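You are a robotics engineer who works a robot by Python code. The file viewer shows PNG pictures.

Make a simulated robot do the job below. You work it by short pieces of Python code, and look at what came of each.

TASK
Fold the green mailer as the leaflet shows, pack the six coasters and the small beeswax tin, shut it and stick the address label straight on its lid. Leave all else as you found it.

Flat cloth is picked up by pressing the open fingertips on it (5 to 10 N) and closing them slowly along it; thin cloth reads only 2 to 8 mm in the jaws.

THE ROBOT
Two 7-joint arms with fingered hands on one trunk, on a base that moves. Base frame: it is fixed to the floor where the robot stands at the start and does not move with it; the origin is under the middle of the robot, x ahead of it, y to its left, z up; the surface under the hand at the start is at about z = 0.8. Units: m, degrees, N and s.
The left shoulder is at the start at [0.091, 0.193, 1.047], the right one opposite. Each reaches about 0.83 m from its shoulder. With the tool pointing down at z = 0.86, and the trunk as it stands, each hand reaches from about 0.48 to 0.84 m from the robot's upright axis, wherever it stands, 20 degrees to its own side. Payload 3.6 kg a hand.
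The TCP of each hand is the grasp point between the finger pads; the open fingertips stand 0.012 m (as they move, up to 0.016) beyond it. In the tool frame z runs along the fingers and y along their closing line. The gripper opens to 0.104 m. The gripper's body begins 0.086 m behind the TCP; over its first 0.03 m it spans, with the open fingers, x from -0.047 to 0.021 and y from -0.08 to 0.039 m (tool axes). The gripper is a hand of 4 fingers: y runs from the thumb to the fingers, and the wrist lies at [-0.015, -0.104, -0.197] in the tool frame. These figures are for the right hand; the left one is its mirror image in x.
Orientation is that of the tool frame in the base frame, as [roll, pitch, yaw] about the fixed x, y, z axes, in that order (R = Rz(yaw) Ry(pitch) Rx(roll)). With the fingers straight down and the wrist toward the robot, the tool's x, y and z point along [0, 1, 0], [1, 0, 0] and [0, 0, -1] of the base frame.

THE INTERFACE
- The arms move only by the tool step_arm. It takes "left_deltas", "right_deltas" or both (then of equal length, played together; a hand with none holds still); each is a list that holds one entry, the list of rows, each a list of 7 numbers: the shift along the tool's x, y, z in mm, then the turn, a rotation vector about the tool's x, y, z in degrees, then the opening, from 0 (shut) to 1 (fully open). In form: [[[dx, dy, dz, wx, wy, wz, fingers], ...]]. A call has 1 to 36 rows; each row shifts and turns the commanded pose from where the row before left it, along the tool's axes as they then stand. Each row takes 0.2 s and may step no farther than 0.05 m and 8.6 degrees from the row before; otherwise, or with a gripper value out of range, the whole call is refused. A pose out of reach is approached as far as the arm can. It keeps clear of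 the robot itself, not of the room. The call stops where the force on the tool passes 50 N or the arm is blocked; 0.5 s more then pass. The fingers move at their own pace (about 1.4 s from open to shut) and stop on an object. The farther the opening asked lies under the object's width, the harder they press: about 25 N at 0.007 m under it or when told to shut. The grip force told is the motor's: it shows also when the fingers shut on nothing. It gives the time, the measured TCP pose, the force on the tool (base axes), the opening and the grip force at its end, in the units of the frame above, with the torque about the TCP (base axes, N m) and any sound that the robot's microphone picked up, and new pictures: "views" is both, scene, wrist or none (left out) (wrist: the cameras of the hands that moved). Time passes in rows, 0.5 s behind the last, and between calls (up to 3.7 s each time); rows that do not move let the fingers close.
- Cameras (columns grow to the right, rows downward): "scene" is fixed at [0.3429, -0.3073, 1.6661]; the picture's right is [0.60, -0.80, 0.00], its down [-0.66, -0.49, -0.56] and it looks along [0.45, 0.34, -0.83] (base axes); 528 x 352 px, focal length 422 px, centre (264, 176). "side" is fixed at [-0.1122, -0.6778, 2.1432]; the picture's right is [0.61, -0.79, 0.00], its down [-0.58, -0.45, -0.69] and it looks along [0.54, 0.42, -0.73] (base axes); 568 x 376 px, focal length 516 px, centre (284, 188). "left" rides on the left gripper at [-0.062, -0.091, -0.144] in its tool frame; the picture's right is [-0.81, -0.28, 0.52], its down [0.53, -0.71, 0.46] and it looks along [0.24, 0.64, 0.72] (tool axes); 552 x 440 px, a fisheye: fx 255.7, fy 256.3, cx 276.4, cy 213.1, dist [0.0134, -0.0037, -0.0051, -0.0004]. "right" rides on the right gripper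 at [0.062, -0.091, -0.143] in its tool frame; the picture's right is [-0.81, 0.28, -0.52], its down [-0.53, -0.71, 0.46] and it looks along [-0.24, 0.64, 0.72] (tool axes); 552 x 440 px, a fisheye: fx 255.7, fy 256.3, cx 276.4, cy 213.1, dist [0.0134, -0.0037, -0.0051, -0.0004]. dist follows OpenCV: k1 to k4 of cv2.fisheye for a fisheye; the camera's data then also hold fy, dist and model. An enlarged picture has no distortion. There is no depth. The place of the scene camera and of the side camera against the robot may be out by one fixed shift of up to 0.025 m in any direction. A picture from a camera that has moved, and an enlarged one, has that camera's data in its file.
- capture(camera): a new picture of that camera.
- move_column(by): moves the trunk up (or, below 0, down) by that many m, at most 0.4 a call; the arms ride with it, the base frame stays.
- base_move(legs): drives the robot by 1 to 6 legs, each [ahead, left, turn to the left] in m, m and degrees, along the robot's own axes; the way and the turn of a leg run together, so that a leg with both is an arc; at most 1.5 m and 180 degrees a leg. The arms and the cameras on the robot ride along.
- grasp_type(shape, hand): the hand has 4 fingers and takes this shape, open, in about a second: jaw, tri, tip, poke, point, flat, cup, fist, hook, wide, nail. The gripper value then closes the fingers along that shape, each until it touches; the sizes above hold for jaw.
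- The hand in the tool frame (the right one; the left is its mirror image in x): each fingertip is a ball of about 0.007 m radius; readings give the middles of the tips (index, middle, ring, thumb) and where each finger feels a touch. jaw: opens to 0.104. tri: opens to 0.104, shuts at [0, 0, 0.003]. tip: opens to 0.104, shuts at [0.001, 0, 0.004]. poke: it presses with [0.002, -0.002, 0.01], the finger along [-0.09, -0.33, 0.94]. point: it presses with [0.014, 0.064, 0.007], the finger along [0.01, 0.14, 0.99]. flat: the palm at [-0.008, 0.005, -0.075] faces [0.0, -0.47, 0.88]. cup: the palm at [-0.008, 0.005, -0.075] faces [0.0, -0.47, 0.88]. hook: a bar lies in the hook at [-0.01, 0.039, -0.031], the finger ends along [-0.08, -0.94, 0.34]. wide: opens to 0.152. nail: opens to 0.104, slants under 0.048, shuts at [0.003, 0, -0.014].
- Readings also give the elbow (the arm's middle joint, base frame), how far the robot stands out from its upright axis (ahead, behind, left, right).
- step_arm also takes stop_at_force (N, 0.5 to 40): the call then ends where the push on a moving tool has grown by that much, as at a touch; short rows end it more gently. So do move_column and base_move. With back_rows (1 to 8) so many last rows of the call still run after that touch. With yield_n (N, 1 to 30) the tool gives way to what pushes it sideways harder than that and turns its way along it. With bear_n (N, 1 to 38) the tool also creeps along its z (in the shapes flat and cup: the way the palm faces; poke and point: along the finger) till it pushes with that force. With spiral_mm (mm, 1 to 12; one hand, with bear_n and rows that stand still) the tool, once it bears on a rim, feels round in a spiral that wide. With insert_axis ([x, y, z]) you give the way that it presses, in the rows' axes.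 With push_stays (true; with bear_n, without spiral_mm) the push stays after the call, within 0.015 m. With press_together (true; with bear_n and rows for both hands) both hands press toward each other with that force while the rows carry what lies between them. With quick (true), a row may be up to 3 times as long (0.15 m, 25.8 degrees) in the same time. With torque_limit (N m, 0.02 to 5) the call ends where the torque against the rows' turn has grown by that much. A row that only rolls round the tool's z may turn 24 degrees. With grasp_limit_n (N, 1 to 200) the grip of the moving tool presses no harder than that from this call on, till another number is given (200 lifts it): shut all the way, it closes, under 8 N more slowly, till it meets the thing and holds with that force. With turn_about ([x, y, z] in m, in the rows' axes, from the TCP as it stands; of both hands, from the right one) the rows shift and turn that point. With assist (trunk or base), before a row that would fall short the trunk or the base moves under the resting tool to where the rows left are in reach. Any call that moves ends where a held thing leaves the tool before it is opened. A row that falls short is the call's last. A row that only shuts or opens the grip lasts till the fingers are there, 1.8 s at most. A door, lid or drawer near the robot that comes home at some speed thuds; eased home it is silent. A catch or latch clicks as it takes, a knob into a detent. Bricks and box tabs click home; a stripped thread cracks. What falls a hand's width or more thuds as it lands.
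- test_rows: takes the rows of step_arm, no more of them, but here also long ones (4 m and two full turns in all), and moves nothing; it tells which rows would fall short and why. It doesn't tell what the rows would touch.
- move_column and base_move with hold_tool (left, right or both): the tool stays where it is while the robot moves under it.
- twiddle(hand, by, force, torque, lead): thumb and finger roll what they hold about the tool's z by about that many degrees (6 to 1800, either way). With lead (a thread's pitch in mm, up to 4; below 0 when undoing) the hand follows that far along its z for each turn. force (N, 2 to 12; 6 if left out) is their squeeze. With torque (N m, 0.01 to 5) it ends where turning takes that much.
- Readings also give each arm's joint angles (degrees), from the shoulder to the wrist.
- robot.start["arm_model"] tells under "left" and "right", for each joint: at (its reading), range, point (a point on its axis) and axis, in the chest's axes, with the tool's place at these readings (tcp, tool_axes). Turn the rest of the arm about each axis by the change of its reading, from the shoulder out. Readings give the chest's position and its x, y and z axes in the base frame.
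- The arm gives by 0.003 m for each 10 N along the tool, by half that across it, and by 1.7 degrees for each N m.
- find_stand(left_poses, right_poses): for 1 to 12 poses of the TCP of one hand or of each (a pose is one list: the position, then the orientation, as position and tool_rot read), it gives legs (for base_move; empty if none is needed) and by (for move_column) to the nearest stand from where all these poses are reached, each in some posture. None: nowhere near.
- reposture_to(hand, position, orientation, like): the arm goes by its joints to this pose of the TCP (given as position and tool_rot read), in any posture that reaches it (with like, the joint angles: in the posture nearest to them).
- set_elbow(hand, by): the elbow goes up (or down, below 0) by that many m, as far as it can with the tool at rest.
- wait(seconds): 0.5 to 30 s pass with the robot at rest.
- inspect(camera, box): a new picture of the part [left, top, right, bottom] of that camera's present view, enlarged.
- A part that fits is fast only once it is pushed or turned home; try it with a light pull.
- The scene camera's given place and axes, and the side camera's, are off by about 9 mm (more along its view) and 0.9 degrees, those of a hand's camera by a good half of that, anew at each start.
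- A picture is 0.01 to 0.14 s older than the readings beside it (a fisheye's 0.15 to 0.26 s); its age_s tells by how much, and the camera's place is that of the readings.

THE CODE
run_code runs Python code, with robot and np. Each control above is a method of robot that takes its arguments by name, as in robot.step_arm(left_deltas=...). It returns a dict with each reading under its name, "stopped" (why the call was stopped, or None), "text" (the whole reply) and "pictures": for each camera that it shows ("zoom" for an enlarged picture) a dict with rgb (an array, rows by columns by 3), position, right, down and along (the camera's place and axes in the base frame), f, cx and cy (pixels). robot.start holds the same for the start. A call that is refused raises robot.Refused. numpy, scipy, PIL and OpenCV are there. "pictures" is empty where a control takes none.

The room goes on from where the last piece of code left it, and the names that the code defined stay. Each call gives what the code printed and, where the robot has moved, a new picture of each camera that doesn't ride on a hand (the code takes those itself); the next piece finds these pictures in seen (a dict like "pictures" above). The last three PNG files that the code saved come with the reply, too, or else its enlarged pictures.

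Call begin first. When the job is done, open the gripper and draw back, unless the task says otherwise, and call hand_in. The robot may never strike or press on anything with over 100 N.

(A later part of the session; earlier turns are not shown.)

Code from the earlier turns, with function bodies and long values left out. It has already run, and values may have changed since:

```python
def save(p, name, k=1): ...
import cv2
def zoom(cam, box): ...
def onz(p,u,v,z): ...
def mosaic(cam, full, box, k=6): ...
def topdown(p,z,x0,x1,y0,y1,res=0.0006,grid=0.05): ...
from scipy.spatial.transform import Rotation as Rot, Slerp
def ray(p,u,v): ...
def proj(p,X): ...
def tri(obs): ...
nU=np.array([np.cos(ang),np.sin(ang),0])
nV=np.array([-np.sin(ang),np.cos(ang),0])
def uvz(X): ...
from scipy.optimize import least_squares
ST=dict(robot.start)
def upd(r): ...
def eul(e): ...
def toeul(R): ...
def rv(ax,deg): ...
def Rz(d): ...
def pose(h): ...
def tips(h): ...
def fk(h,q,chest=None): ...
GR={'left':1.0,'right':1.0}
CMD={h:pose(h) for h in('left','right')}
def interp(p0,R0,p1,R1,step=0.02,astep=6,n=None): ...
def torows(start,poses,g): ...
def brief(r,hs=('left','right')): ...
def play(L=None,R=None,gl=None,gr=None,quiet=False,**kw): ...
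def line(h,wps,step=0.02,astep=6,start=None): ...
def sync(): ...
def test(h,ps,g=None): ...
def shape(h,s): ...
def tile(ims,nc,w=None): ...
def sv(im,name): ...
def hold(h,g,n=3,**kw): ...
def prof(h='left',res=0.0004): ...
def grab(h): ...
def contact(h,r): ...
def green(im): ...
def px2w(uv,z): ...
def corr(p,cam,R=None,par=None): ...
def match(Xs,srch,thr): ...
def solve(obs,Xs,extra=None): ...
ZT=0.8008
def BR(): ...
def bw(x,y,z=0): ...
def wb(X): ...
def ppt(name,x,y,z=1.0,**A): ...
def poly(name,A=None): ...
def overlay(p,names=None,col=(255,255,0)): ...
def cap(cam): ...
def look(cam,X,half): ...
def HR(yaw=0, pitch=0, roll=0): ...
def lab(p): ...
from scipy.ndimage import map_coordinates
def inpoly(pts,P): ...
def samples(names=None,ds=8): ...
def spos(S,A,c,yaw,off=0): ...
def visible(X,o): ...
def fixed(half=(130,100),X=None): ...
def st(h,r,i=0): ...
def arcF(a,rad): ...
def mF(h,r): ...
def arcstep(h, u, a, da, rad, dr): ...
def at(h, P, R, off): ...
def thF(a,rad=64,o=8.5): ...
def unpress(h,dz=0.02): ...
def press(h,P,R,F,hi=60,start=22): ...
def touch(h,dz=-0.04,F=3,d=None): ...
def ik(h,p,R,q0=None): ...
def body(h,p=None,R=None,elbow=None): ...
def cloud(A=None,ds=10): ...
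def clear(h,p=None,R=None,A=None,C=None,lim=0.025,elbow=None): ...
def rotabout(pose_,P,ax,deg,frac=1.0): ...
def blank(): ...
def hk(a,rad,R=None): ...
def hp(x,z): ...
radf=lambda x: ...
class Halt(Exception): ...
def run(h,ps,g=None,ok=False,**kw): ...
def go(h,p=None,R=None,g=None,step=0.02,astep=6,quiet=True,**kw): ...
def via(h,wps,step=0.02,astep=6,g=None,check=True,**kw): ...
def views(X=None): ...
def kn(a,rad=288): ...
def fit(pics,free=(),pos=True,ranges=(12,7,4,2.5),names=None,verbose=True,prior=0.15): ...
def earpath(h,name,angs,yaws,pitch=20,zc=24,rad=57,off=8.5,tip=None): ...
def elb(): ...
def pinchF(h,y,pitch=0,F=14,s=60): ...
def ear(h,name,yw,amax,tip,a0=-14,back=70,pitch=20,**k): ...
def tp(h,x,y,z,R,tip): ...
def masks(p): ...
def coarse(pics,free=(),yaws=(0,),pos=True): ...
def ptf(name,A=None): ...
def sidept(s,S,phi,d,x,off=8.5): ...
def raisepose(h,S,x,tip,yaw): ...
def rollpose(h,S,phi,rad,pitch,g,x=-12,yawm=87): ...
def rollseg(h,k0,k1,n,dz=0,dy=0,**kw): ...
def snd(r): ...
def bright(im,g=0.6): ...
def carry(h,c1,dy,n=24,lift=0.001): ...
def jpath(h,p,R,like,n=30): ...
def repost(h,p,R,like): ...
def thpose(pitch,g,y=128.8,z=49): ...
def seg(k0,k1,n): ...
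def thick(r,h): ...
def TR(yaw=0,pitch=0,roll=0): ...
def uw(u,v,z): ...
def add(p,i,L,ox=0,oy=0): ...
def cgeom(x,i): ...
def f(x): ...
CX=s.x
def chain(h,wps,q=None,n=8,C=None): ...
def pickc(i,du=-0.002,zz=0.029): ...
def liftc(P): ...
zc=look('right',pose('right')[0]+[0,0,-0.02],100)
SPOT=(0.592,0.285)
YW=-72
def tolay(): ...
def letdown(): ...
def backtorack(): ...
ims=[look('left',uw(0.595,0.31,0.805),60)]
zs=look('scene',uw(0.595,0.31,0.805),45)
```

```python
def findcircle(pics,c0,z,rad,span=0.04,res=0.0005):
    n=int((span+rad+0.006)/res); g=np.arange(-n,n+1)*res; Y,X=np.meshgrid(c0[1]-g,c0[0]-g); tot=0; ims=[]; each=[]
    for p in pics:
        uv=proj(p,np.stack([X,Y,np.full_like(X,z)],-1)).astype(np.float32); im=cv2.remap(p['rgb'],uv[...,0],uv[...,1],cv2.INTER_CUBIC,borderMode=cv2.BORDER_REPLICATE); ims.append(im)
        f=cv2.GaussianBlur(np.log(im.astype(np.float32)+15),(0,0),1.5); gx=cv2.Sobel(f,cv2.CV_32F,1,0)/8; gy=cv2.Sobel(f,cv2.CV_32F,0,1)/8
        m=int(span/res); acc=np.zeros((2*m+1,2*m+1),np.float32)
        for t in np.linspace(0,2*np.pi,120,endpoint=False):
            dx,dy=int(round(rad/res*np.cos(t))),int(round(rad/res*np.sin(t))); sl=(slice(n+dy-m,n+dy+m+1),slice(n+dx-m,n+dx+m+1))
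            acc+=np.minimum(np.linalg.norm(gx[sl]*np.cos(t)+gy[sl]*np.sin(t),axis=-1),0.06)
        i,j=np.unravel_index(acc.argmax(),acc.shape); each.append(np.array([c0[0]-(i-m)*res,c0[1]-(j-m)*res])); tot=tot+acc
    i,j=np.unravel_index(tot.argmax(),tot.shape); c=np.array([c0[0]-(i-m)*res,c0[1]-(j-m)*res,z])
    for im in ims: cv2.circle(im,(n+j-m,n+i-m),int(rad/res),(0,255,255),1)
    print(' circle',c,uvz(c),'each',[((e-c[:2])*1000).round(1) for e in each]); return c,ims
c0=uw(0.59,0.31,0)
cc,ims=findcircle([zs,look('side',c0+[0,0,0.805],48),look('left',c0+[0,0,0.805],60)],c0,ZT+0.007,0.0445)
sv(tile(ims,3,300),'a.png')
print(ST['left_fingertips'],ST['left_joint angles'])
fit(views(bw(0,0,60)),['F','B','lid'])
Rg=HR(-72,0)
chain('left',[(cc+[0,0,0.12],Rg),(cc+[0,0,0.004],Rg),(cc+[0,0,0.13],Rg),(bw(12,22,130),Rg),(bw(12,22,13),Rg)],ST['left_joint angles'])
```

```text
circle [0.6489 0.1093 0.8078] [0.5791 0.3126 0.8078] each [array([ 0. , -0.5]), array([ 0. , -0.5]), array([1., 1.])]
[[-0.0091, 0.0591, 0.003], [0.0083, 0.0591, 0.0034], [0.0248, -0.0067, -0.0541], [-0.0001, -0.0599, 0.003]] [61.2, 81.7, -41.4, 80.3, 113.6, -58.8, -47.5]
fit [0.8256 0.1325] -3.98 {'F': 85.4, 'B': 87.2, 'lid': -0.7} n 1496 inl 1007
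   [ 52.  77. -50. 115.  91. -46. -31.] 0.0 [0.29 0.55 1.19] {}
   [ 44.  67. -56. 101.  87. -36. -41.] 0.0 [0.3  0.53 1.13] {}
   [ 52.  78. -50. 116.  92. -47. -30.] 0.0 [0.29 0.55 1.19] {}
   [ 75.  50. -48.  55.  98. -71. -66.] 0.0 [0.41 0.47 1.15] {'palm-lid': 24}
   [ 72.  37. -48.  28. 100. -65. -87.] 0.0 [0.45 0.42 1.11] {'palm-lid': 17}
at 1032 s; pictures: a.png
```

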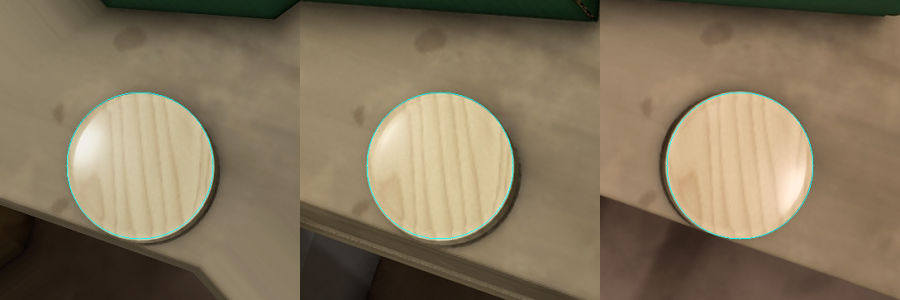

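```python
STK=(12,22)
def takeflat(cc):
    Rg=HR(-62,0); P=np.array([cc[0],cc[1],ZT])
    via('left',[(P+[0,0,0.12],Rg)],0.025,g=1.0); go('left',P+[0,0,0.024],step=0.015)
    r=touch('left',-0.02,2.5); z=pose('left')[0][2]-ZT; print(' touch z',round(z,4),(pose('left')[0]-P)[:2].round(4))
    if z>0.0155: raise Halt('high touch')
    r=hold('left',0.0,2,grasp_limit_n=13); print(' w',r['left_gripper_width'],r['left_finger_force'],r['left_wrist_force'],r.get('left_touch'))
    if not 0.08<r['left_gripper_width']<0.094: raise Halt('grip')
    r=go('left',CMD['left'][0]+[0,0,0.02],step=0.005); print(' w',r['left_gripper_width'],r.get('left_touch'))
    if not 0.08<r['left_gripper_width']<0.094: raise Halt('slip')
    return z
def putin(k,xy=None,zt=None):
    Rg=HR(-62,0); xy=STK if xy is None else xy; p=CMD['left'][0]; zt=2+8*k+12 if zt is None else zt
    via('left',[(np.array([p[0],p[1],ZT+0.125]),Rg),(bw(*xy,125),Rg)],0.018); r=go('left',bw(*xy,zt+12),step=0.01); 
    r=touch('left',-0.025,2.5); print(' set z',wb(pose('left')[0]).round(1),r['left_gripper_width'],snd(r)[1:])
    r=run('left',[CMD['left']]*4,[0.92,1,1,1],quiet=True); print(snd(r))
    go('left',CMD['left'][0]+[0,0,0.02],step=0.005); go('left',bw(*xy,135))
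    via('left',[(uw(0.66,0.52,1.01),TR(-35,5))],0.025)
z=takeflat(cc); ims=[look('left',pose('left')[0],110)]
putin(0); ims.append(look('scene',bw(0,0,30),60)); elb()
sv(tile(ims,2,420),'a.png')
```

```text
touch z 0.012 [-0.0019  0.0011]
 w 0.0859 13.2 [-0.3, 0.1, 2.0] [[-0.0081, 0.0429, 0.0044], [0.0092, 0.0442, 0.0044], None, [-0.0008, -0.0455, 0.0047]]
  left p [0.6466, 0.1115, 0.8217] e [-179.8, 0.2, 23.7] F [-0.4, 0.1, 0.1] w 0.0336 gf 12.7 q [43.7, 70.1, -57.4, 106.4, 75.0, -31.6, -20.3]
  >> ["left joints allow a turn about the tool's z of: [170.0, 0.0]", 'stopped in row 5 (left hand): the held thing left the tool; the commanded pose is now the measured one']
  left p [0.6466, 0.1115, 0.8217] e [-179.8, 0.2, 23.7] F [-0.4, 0.1, 0.1] w 0.0336 gf 12.7 q [43.7, 70.1, -57.4, 106.4, 75.0, -31.6, -20.3]
  >> ["left joints allow a turn about the tool's z of: [170.0, 0.0]", 'stopped in row 5 (left hand): the held thing left the tool; the commanded pose is now the measured one']
Traceback (most recent call last):
  File "code94", line 19, in <module>
    z=takeflat(cc); ims=[look('left',pose('left')[0],110)]
  File "code94", line 9, in takeflat
    r=go('left',CMD['left'][0]+[0,0,0.02],step=0.005); print(' w',r['left_gripper_width'],r.get('left_touch'))
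  File "code39", line 7, in go
    def go(h,p=None,R=None,g=None,step=0.02,astep=6,quiet=True,**kw): return run(h,line(h,[(p,R)],step,astep),g,quiet=quiet,**kw)
                                                                             ~~~^^^^^^^^^^^^^^^^^^^^^^^^^^^^^^^^^^^^^^^^^^^^^^^^^
  File "code39", line 5, in run
    brief(r,[h]); raise Halt('stopped/short')
                  ^^^^^^^^^^^^^^^^^^^^^^^^^^^
Halt: stopped/short
at 1044 s; pictures: scene, side
```

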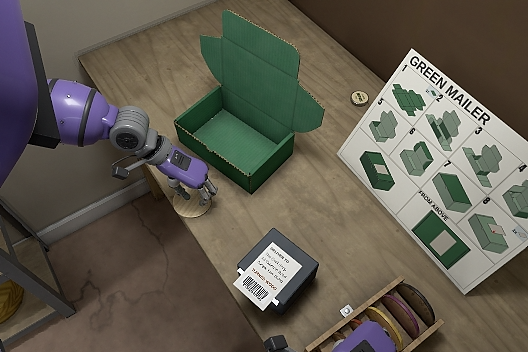

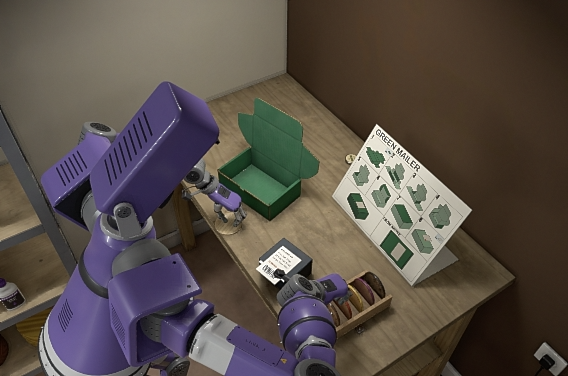

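```python
go('left',CMD['left'][0]+[0,0,0.03],g=1.0,step=0.005); go('left',CMD['left'][0]+[0,0.05,0.08])
c0=cc; cc,ims=findcircle([look('scene',cc,45),look('side',cc,48)],c0,ZT+0.007,0.0445,span=0.02)
def takeflat(cc,F=5,pt=1.2):
    Rg=HR(-62,pt); P=np.array([cc[0],cc[1],ZT])
    via('left',[(P+[0,0,0.10],Rg)],0.025,g=0.97); go('left',P+[0,0,0.022],step=0.015)
    r=touch('left',-0.02,2.5); z=pose('left')[0][2]-ZT; print(' touch z',round(z,4),(pose('left')[0]-P)[:2].round(4))
    if z>0.0155: raise Halt('high touch')
    r=hold('left',None,5,bear_n=4)
    r=hold('left',0.0,8,grasp_limit_n=F,bear_n=4); print(' w',r['left_gripper_width'],r['left_finger_force'],r['left_wrist_force'],r.get('left_touch'),r['left_fingertips'],pose('left')[0][2]-ZT)
    if not 0.08<r['left_gripper_width']<0.094: raise Halt('grip')
    r=go('left',CMD['left'][0]+[0,0,0.012],step=0.004); print(' w',r['left_gripper_width'],r.get('left_touch'),r['left_fingertips'])
    if not 0.08<r['left_gripper_width']<0.094: raise Halt('slip')
    return z
z=takeflat(cc); r=upd(robot.wait(seconds=3)); print(r['left_gripper_width'],r.get('left_touch'),r['left_mean force'])
sv(tile([look('left',pose('left')[0],110),look('scene',pose('left')[0],45)],2,450),'a.png')
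```

```text
circle [0.6459 0.1153 0.8078] [0.5743 0.3173 0.8078] each [array([0., 0.]), array([0., 0.])]
 touch z 0.0101 [0.0011 0.0011]
 w 0.0897 5.5 [0.3, 0.2, 5.3] [[-0.0078, 0.0494, 0.0115], [0.0092, 0.043, 0.0071], None, [0.0015, -0.0517, 0.0059]] [[-0.0086, 0.0495, 0.0056], [0.0081, 0.0469, 0.0037], [0.0245, -0.0076, -0.0618], [-0.0003, -0.0532, 0.0031]] 0.00990000000000002
 w 0.0884 [[-0.0069, 0.0449, 0.0118], [0.0046, 0.0449, 0.0118], None, [0.0008, -0.0443, 0.003]] [[-0.0081, 0.0464, 0.0061], [0.008, 0.0453, 0.0037], [0.0249, -0.005, -0.0642], [0.0003, -0.0505, 0.0035]]
0.0884 [[-0.007, 0.0453, 0.0116], [0.0051, 0.0454, 0.0106], None, [0.0014, -0.0441, 0.0031]] [0.04, -0.11, -0.23]
at 1061 s; pictures: scene, side, a.png
```

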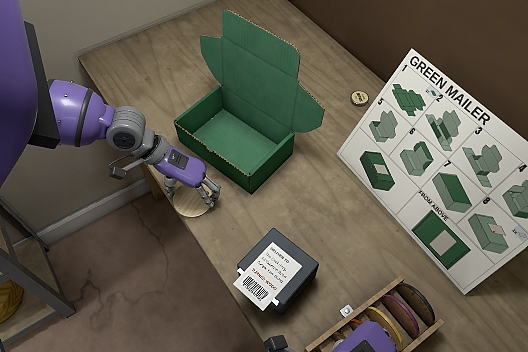

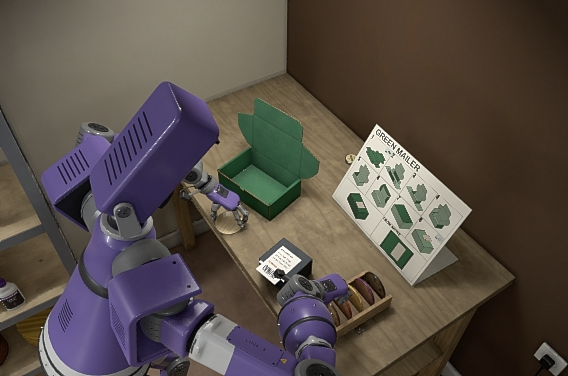

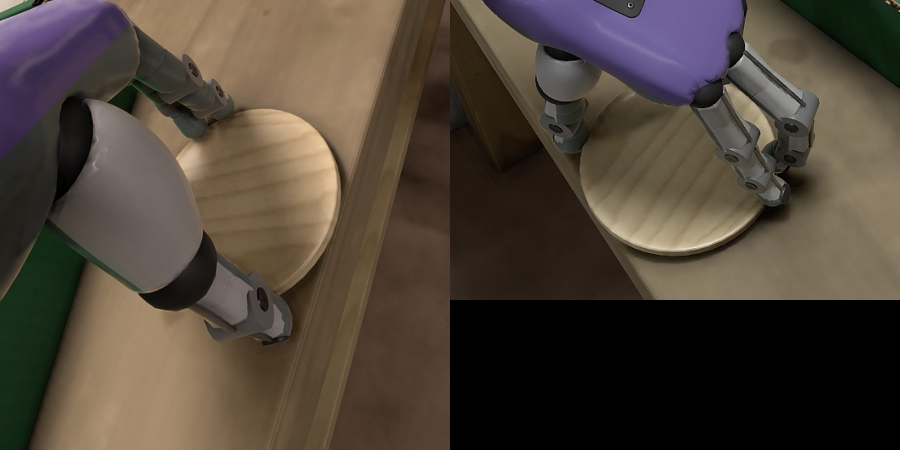

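```python
HC=uw(0.582,0.335,0.853)
Rl=TR(6,6); Pl=at('left',HC,Rl,[0,0,0.0105])
p,R=CMD['left']; r=via('left',[(p+[0,0,0.008],None),(p+[0,0,0.008],TR(6,6)),(Pl,Rl)],0.005,3); print(r['left_gripper_width'],r.get('left_touch')); elb()
Rr=TR(-82,-68); dv=Rz(-18.8-82)@np.array([-1,0,0.])
Pr=HC-dv*0.031
print(clear('right',Pr-dv*0.03,Rr,lim=0.03))
wps=[(uw(0.61,0.0,1.0),TR(0,0)),(uw(0.60,0.12,0.99),TR(-30,-18,15)),(uw(0.595,0.24,0.92),TR(-75,-56)),(Pr-dv*0.035+[0,0,0.002],Rr)]
via('right',wps,0.02,6,g=0.3); print(ST['right_joint angles'],clear('right',lim=0.03))
def circ3(c,n,rad=0.045,t=0.004):
    n=n/np.linalg.norm(n); e1=np.cross(n,nU); e1/=np.linalg.norm(e1); e2=np.cross(n,e1); a=np.linspace(0,2*np.pi,73)
    return [c+n*o+rad*(np.cos(a)[:,None]*e1+np.sin(a)[:,None]*e2) for o in(t,-t)]
def drawc(p,c,n):
    im=p['rgb'].copy()
    for P,col in zip(circ3(c,n),((0,255,255),(255,0,255))): cv2.polylines(im,[np.round(proj(p,P)*16).astype(np.int32)],True,col,1,cv2.LINE_AA,4)
    return im
sv(tile([drawc(look('right',HC,80),HC,np.array([0,0,1.])),drawc(look('left',HC,110),HC,np.array([0,0,1.]))],2,450),'a.png')
```

```text
0.0884 [None, [0.0045, 0.045, 0.0111], None, [0.0015, -0.0428, 0.0033]]
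  elbows L uvz [0.239 0.52  1.091] R [0.2177, -0.5046, 1.2146]
{}
[67.9, 6.2, -77.6, 74.3, 72.1, -55.9, 139.6] {}
at 1073 s; pictures: scene, side, a.png
```

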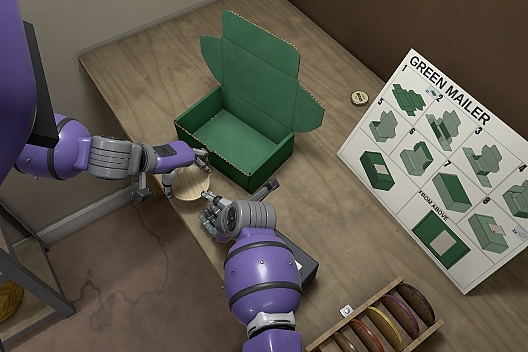

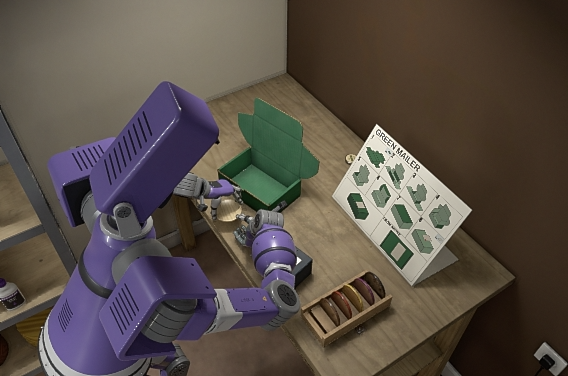

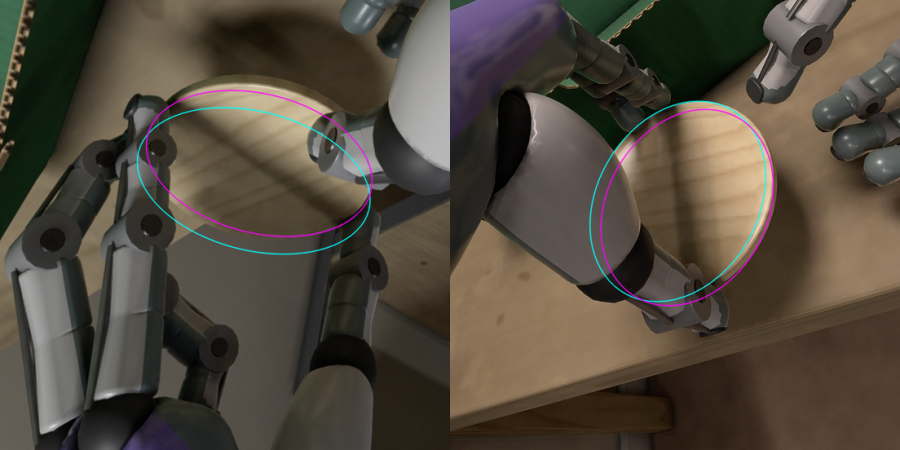

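```python
def fitcoaster(pics,c,n,ranges=(9,5,3,2),rad=0.045,t=0.004,wp=0.25):
    n=n/np.linalg.norm(n); e1=np.cross(n,nU); e1/=np.linalg.norm(e1); e2=np.cross(n,e1); a=np.linspace(0,2*np.pi,90,endpoint=False)
    def geo(x):
        Q=Rot.from_rotvec(np.radians(e1*x[3]+e2*x[4])).as_matrix(); return c+x[:3]/1000,Q@n,Q@e1,Q@e2
    def pts(x,p,side,da=0):
        cc,nn,f1,f2=geo(x); er=np.cos(a+da)[:,None]*f1+np.sin(a+da)[:,None]*f2
        return cc+(rad-0.0005)*er+side[:,None]*(t-0.0005)*nn,er,nn
    x=np.zeros(5)
    for rg in ranges:
        D=[]
        for p in pics:
            X,er,nn=pts(x,p,np.zeros(len(a))); v=p['position']-X
            side=np.where((v*er).sum(1)>0,-1,1)*np.sign(v@nn)   # silhouette
            X=pts(x,p,side)[0]; uv=proj(p,X); tt=proj(p,pts(x,p,side,0.01)[0])-uv; tt/=np.linalg.norm(tt,axis=1)[:,None]; nr=np.c_[-tt[:,1],tt[:,0]]
            sc=p['f']/np.linalg.norm(X-p['position'],axis=1)/1000; s=np.linspace(-rg,rg,41); Q=uv[:,None]+nr[:,None]*(s[None,:,None]*sc[:,None,None])
            if 'lg' not in p: p['lg']=np.log(cv2.GaussianBlur(p['rgb'],(0,0),1.0).astype(np.float32)+12)
            L=p['lg']; dl=nr[:,None]*np.maximum(1.5,0.7*sc)[:,None,None]; g=lambda Q:np.stack([map_coordinates(L[...,k],[Q[...,1],Q[...,0]],order=1,mode='nearest') for k in range(3)],-1)
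            d=g(Q+dl)-g(Q-dl); G=np.linalg.norm(d,axis=-1)*np.exp(-0.5*(s/rg/0.9)**2); j=G.argmax(1); ok=(G.max(1)>0.1)&(j>0)&(j<40)
            D.append((p,side,ok,Q[np.arange(len(a)),j],nr,sc))
        fs=max(0.5,rg/5)
        def f(x):
            e=np.concatenate([(((proj(p,pts(x,p,side)[0])-q)*nr).sum(1)/sc)[ok] for p,side,ok,q,nr,sc in D])
            return np.concatenate([np.sign(e)*fs*np.sqrt(np.log1p((e/fs)**2)),x*wp*fs*np.array([1,1,1,.6,.6])])
        s_=least_squares(f,x,max_nfev=20); x=s_.x
    cc,nn,_,_=geo(x); print(' coaster',uvz(cc).round(4),'n',uvz(nn).round(3),'dx',x.round(1),'inl',int((abs(s_.fun)<0.45).sum()),len(s_.fun)); return cc,nn
pc=[look('right',HC,80),look('left',HC,110),look('scene',HC,45)]
c_,n_=fitcoaster(pc,HC-[0,0,0.006],np.array([0,0,1.]))
sv(tile([drawc(p,c_,n_) for p in pc],3,400),'a.png')
```

```text
coaster [0.5842 0.334  0.8494] n [-0.038  0.008  0.999] dx [ 1.7 -1.7  2.4 -2.2  0.5] inl 129 224
at 1073 s; pictures: a.png
```

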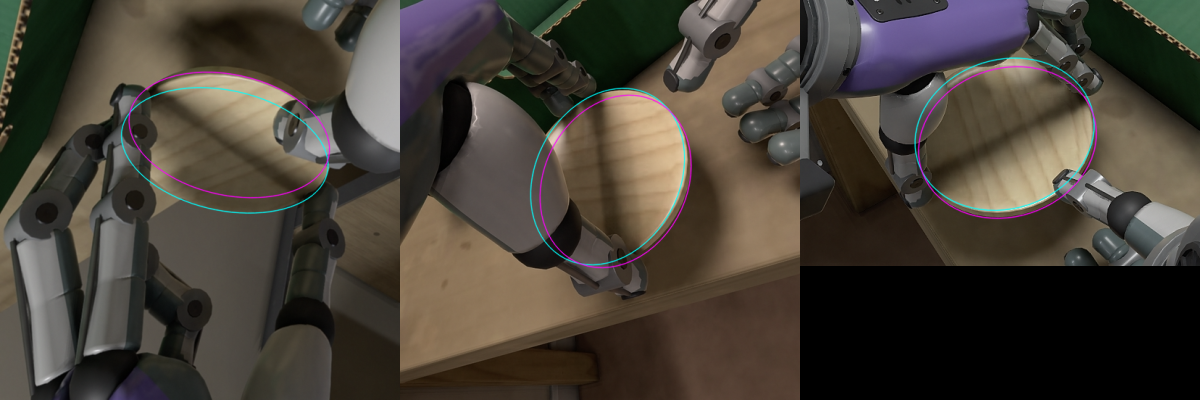

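```python
Rr=TR(-82,-75); Pr=c_-dv*0.027+Rr[:,0]*0.005; Pr[2]=0.8495
via('right',[(Pr-dv*0.035,Rr)],0.006,3); r=via('right',[(Pr,Rr)],0.005); print(r.get('right_touch'),r.get('left_touch'),r['left_gripper_width'])
r=run('right',[CMD['right']]*8,[0.24,0.18,0.12,0.06,0,0,0,0],grasp_limit_n=16,quiet=True,ok=True); print(r['right_gripper_width'],r.get('right_touch'),r.get('left_touch'),r['right_wrist_force'],snd(r))
cs=contact('right',r)
if not cs or cs[3] is None or sum(c is not None for c in cs)<3: raise Halt('no pinch')
r=hold('left',1.0,4,ok=True); print(r.get('right_touch'))
pc=[look('right',HC,80),look('left',HC,110),look('scene',HC,45)]
c_,n_=fitcoaster(pc,c_,np.array([0,0,1.])+dv*0.1)
sv(tile([drawc(p,c_,n_) for p in pc],3,400),'a.png')
```

```text
[None, [-0.0115, 0.0585, -0.0329], None, None] [None, [0.0041, 0.0446, 0.0125], None, [0.0005, -0.0442, 0.0028]] 0.0884
  right p [0.6606, 0.0949, 0.848] e [-99.9, 1.0, -11.2] F [0.5, 0.4, -0.7] w 0.0173 gf 14.7 q [64.7, 0.4, -74.4, 65.1, 76.6, -51.1, 130.3]
  >> ['left_mean force: [0.28, -0.21, -0.34]', 'right_mean force: [0.39, -1.37, 3.56]', 'right_touch: [[0.0053, 0.0069, 0.0033], [-0.0122, 0.0093, 0.0026], -, [0.0019, 0.0007, 0.0001]]', "right joints allow a turn about the tool's z of: [40.0, -130.0]", 'stopped in row 2 (left hand): the held thing left the tool; the commanded pose is now the measured one']
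0.0173 [[0.0053, 0.0069, 0.0033], [-0.0122, 0.0093, 0.0026], None, [0.0019, 0.0007, 0.0001]] None [0.5, 0.4, -0.7] ['stopped in row 2 (left hand): the held thing left the tool; the commanded pose is now the measured one']
  left p [0.6585, 0.1275, 0.8624] e [174.2, -0.1, 77.3] F [-0.2, 0.1, 0.9] w 0.0985 gf 0.0 q [14.8, 62.0, -26.8, 126.4, 11.7, -60.2, 62.6]
  >> ['left_mean force: [-0.06, -0.19, -0.13]', 'right_mean force: [0.08, 0.07, -0.08]', "left joints allow a turn about the tool's z of: [40.0, -130.0]", 'stopped in row 4 (right hand): the held thing left the tool; the commanded pose is now the measured one']
None
 coaster [0.5866 0.3383 0.8424] n [0.106 0.099 0.989] dx [ 3.7  3.2 -7.   6.9  0.1] inl 69 151
at 1079 s; pictures: scene, side, a.png
```

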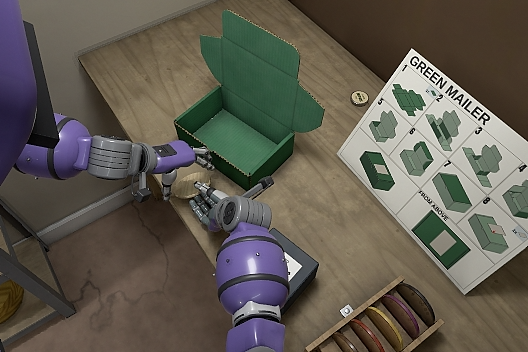

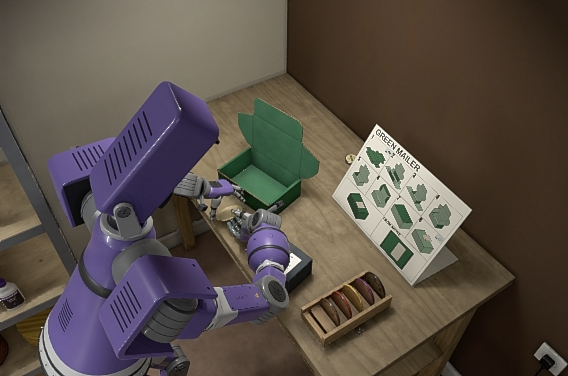

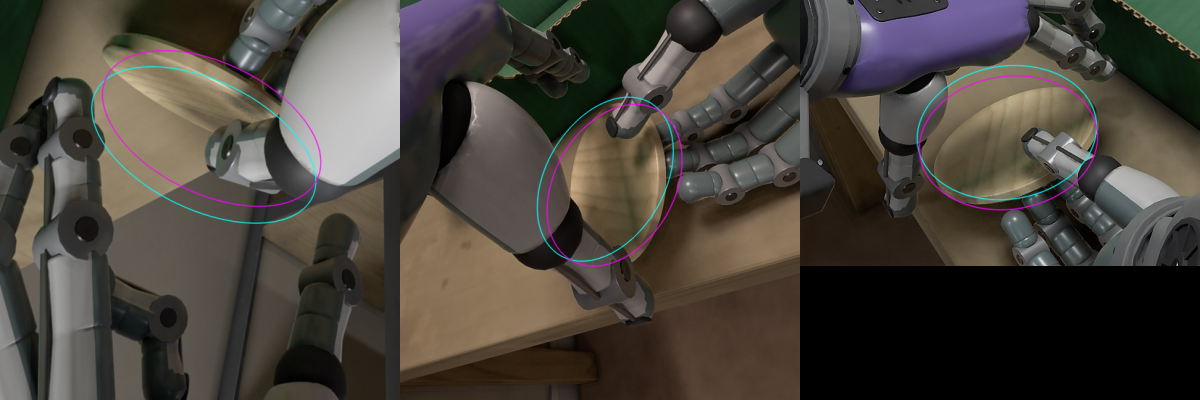

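```python
import time, inspect as _insp
sync()
print(pose('right')[0],uvz(pose('right')[0]),ST['right_gripper_width'],GR)
print([uvz(t).round(4) for t in tips('right')]); print([uvz(t).round(4) for t in tips('left')])
X=uw(0.584,0.334,0.84)
ps=fixed((60,50),X)+[look('right',X,150),look('left',X,150)]
sv(tile([p['rgb'] for p in ps],2,640),'a.png')
```

```text
[0.6605 0.0948 0.8479] [0.5947 0.3026 0.8479] 0.0175 {'left': 1.0, 'right': 0}
[array([0.6004, 0.3042, 0.8301]), array([0.5834, 0.3019, 0.8308]), array([0.5671, 0.2962, 0.8321]), array([0.5941, 0.3083, 0.8647])]
[array([0.6417, 0.3299, 0.8658]), array([0.6404, 0.3468, 0.8641]), array([0.5673, 0.3559, 0.9172]), array([0.5235, 0.3265, 0.8543])]
at 1079 s; pictures: a.png
```

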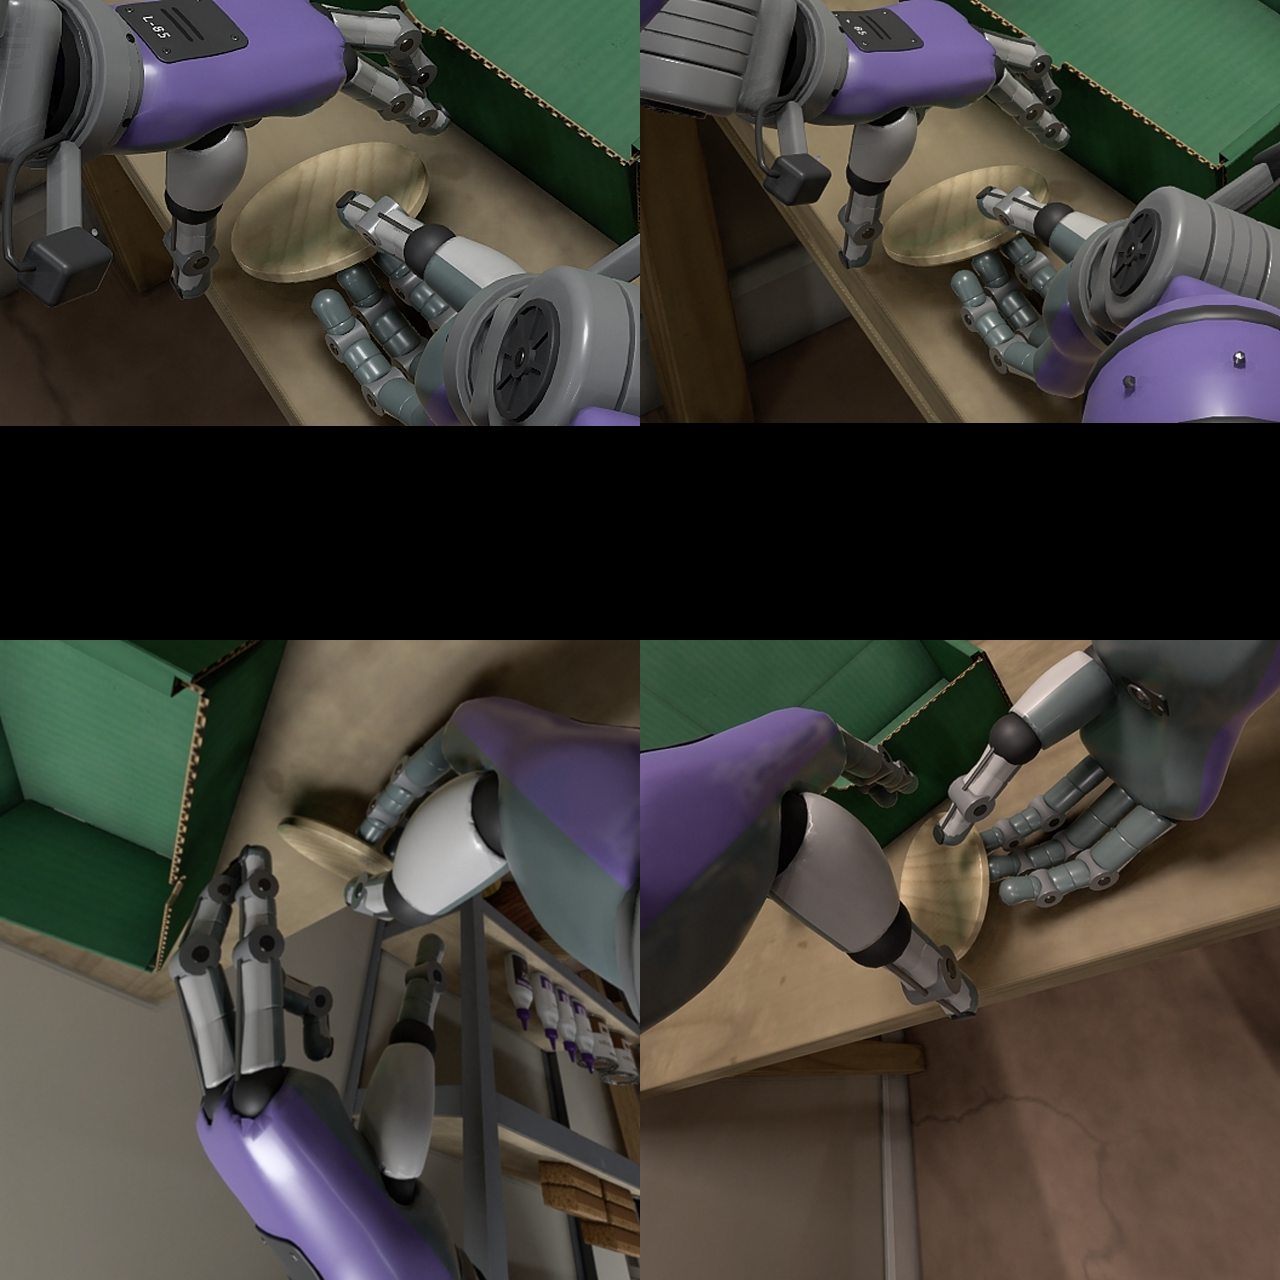

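```python
go('left',CMD['left'][0]+[0,0,0.10],step=0.015)
X=uw(0.584,0.334,0.825)
ps=fixed((45,35),X)+[look('right',X,100),look('left',X,100)]
n0=nV*np.sin(np.radians(27))+np.array([0,0,1])*np.cos(np.radians(27))
cc,nn=fitcoaster(ps,uw(0.588,0.338,0.825),n0)
```

```text
coaster [0.5932 0.3475 0.8172] n [-0.006  0.47   0.883] dx [ 8.   7.3 -7.8 -0.3  1. ] inl 148 296
at 1081 s; pictures: scene, side, 1389_zoom.png, 1391_zoom.png, 1393_zoom.png
```

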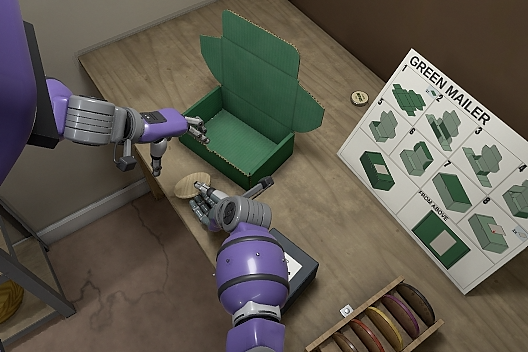

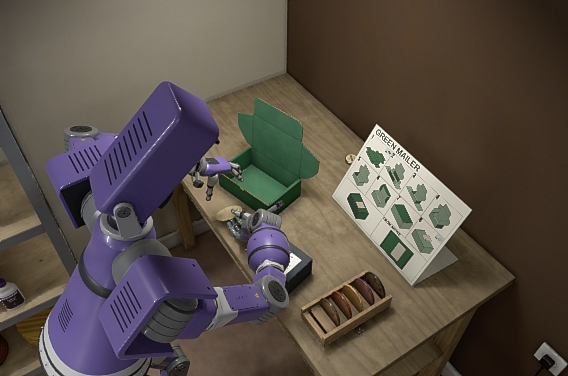

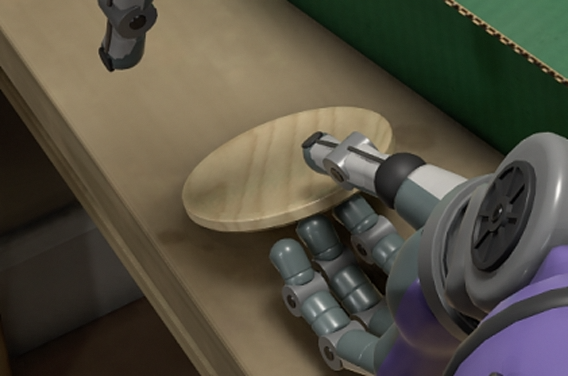

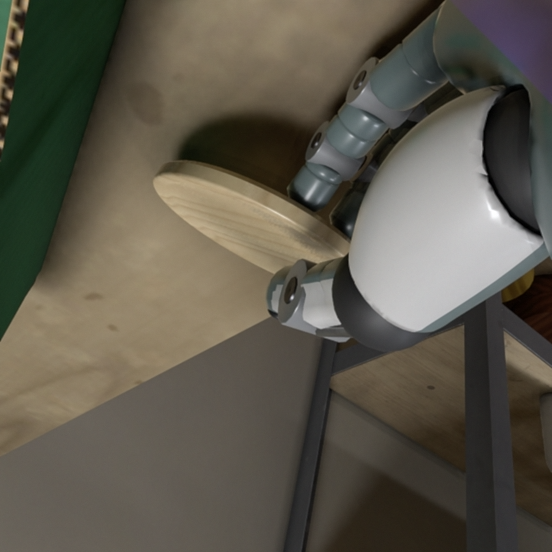

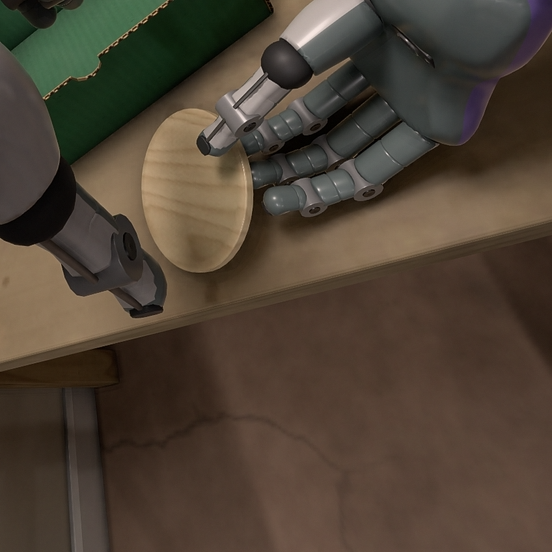

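```python
n0=nV*np.sin(np.radians(23))+np.array([0,0,1])*np.cos(np.radians(23))
cc,nn=fitcoaster(ps,uw(0.590,0.348,0.822),n0,ranges=(5,3,2,2),wp=0.1)
cc,nn=fitcoaster(ps,cc,nn,ranges=(3,2,2),wp=0.1)
sv(tile([drawc(p,cc,nn) for p in ps],2,600),'a.png')
print([uvz(t).round(4) for t in tips('right')], ST.get('right_touch'))
```

```text
coaster [0.5931 0.3474 0.8177] n [-0.     0.459  0.888] dx [ 2.7 -1.6 -4.3 -0.   4.3] inl 148 281
 coaster [0.5932 0.3474 0.8173] n [-0.004  0.468  0.883] dx [ 0.1 -0.  -0.3 -0.3  0.6] inl 156 295
[array([0.6004, 0.3043, 0.83  ]), array([0.5834, 0.3019, 0.8307]), array([0.5672, 0.2961, 0.832 ]), array([0.5941, 0.3083, 0.8646])] [[0.0053, 0.0069, 0.0033], [-0.0122, 0.0093, 0.0026], None, [0.0019, 0.0007, 0.0001]]
at 1081 s; pictures: a.png
```

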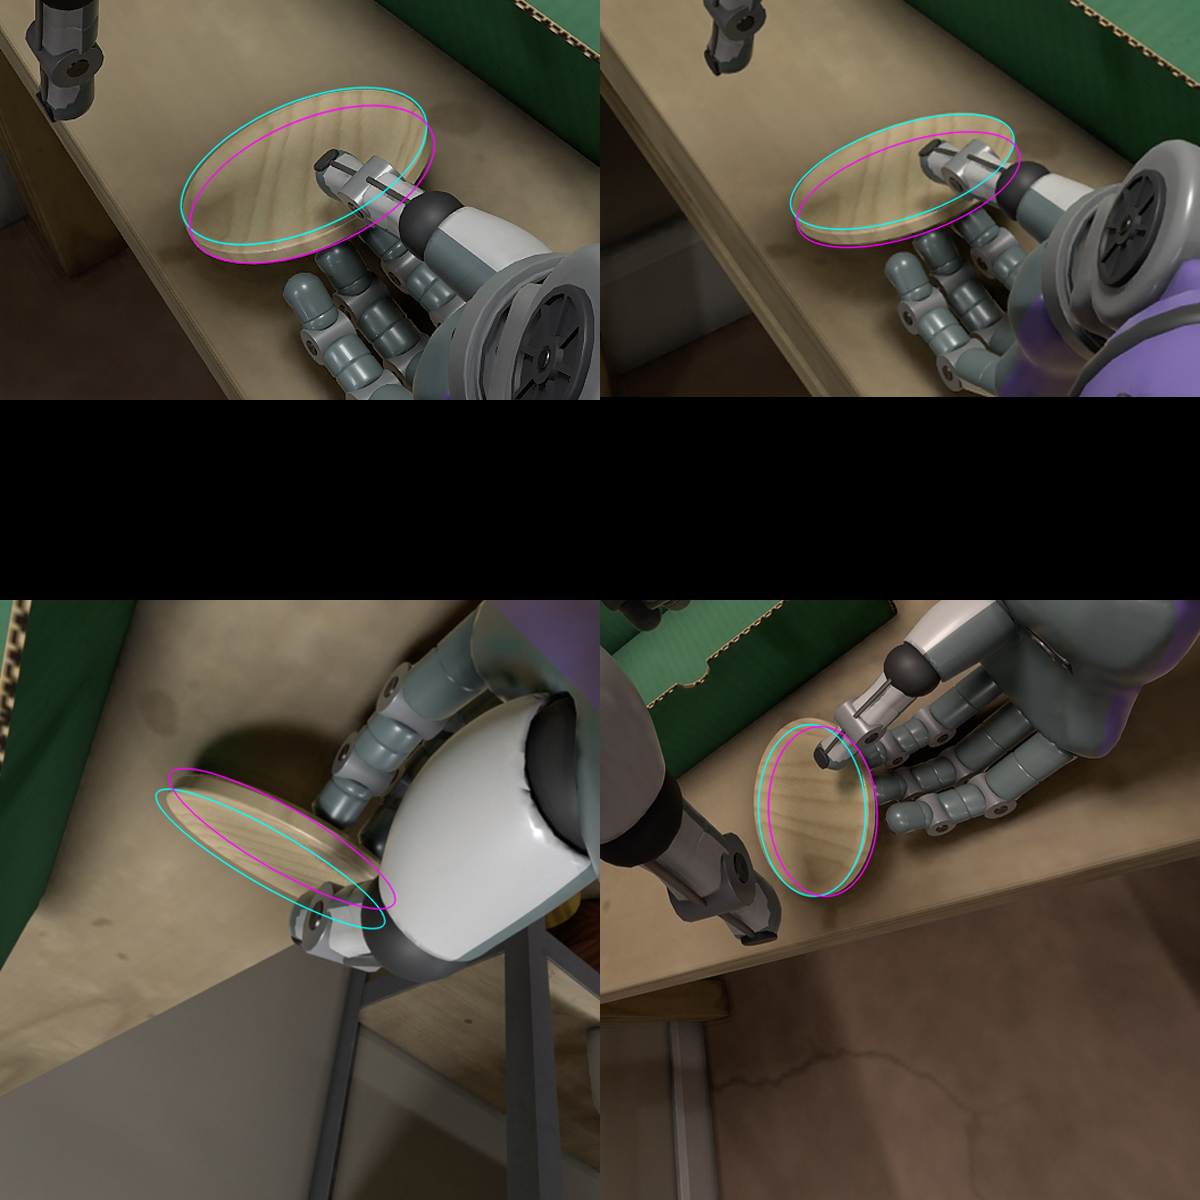

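```python
def lean(u,v,th,ph=0):
    th=np.radians(th); d=Rz(ph)@nV
    return uw(u,v,ZT+0.045*np.sin(th)+0.004*np.cos(th)), d*np.sin(th)+np.array([0,0,np.cos(th)])
X=uw(0.59,0.345,0.82)
ps=fixed((30,22),X)+[look('right',X,75),look('left',X,65)]
c1,n1=lean(0.592,0.349,21)
ims=[]
for p in ps:
    im=drawc(p,c1,n1); ims.append(im)
sv(tile(ims,2,640),'a.png')
sv(tile([p['rgb'] for p in ps],2,640),'b.png'); blank()
```

```text
at 1081 s; pictures: b.png, a.png
```

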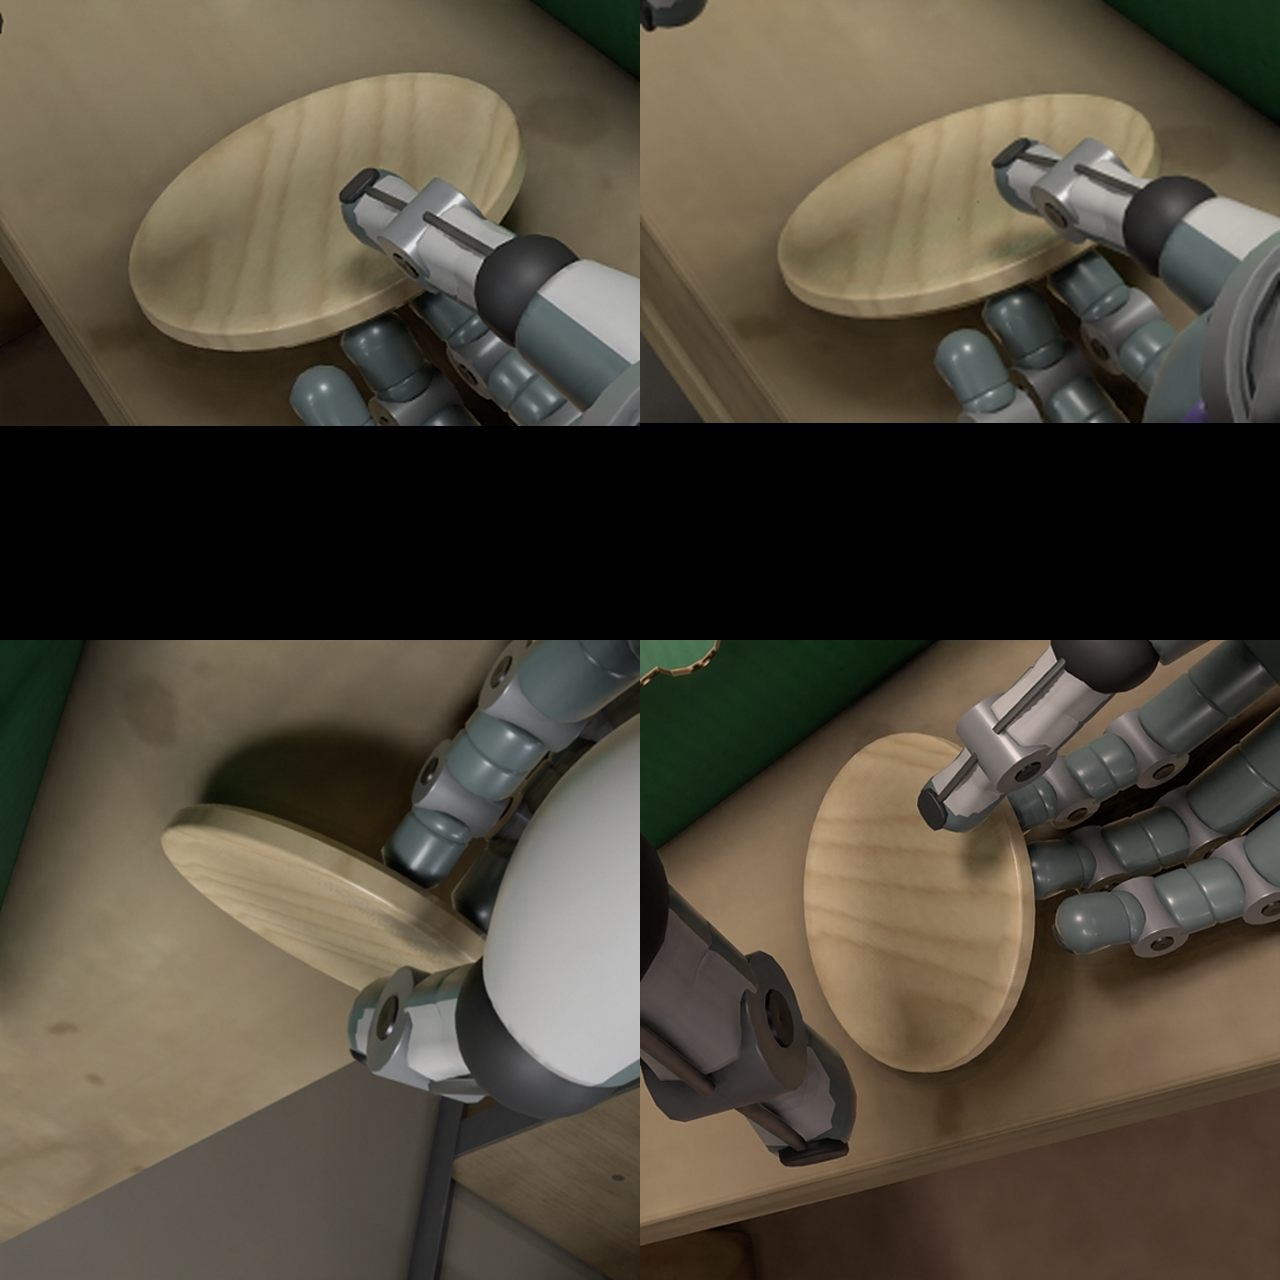

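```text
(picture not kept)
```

```python
sv(tile(ims,2,640),'a.png')
```

```text
at 1081 s; pictures: a.png
```

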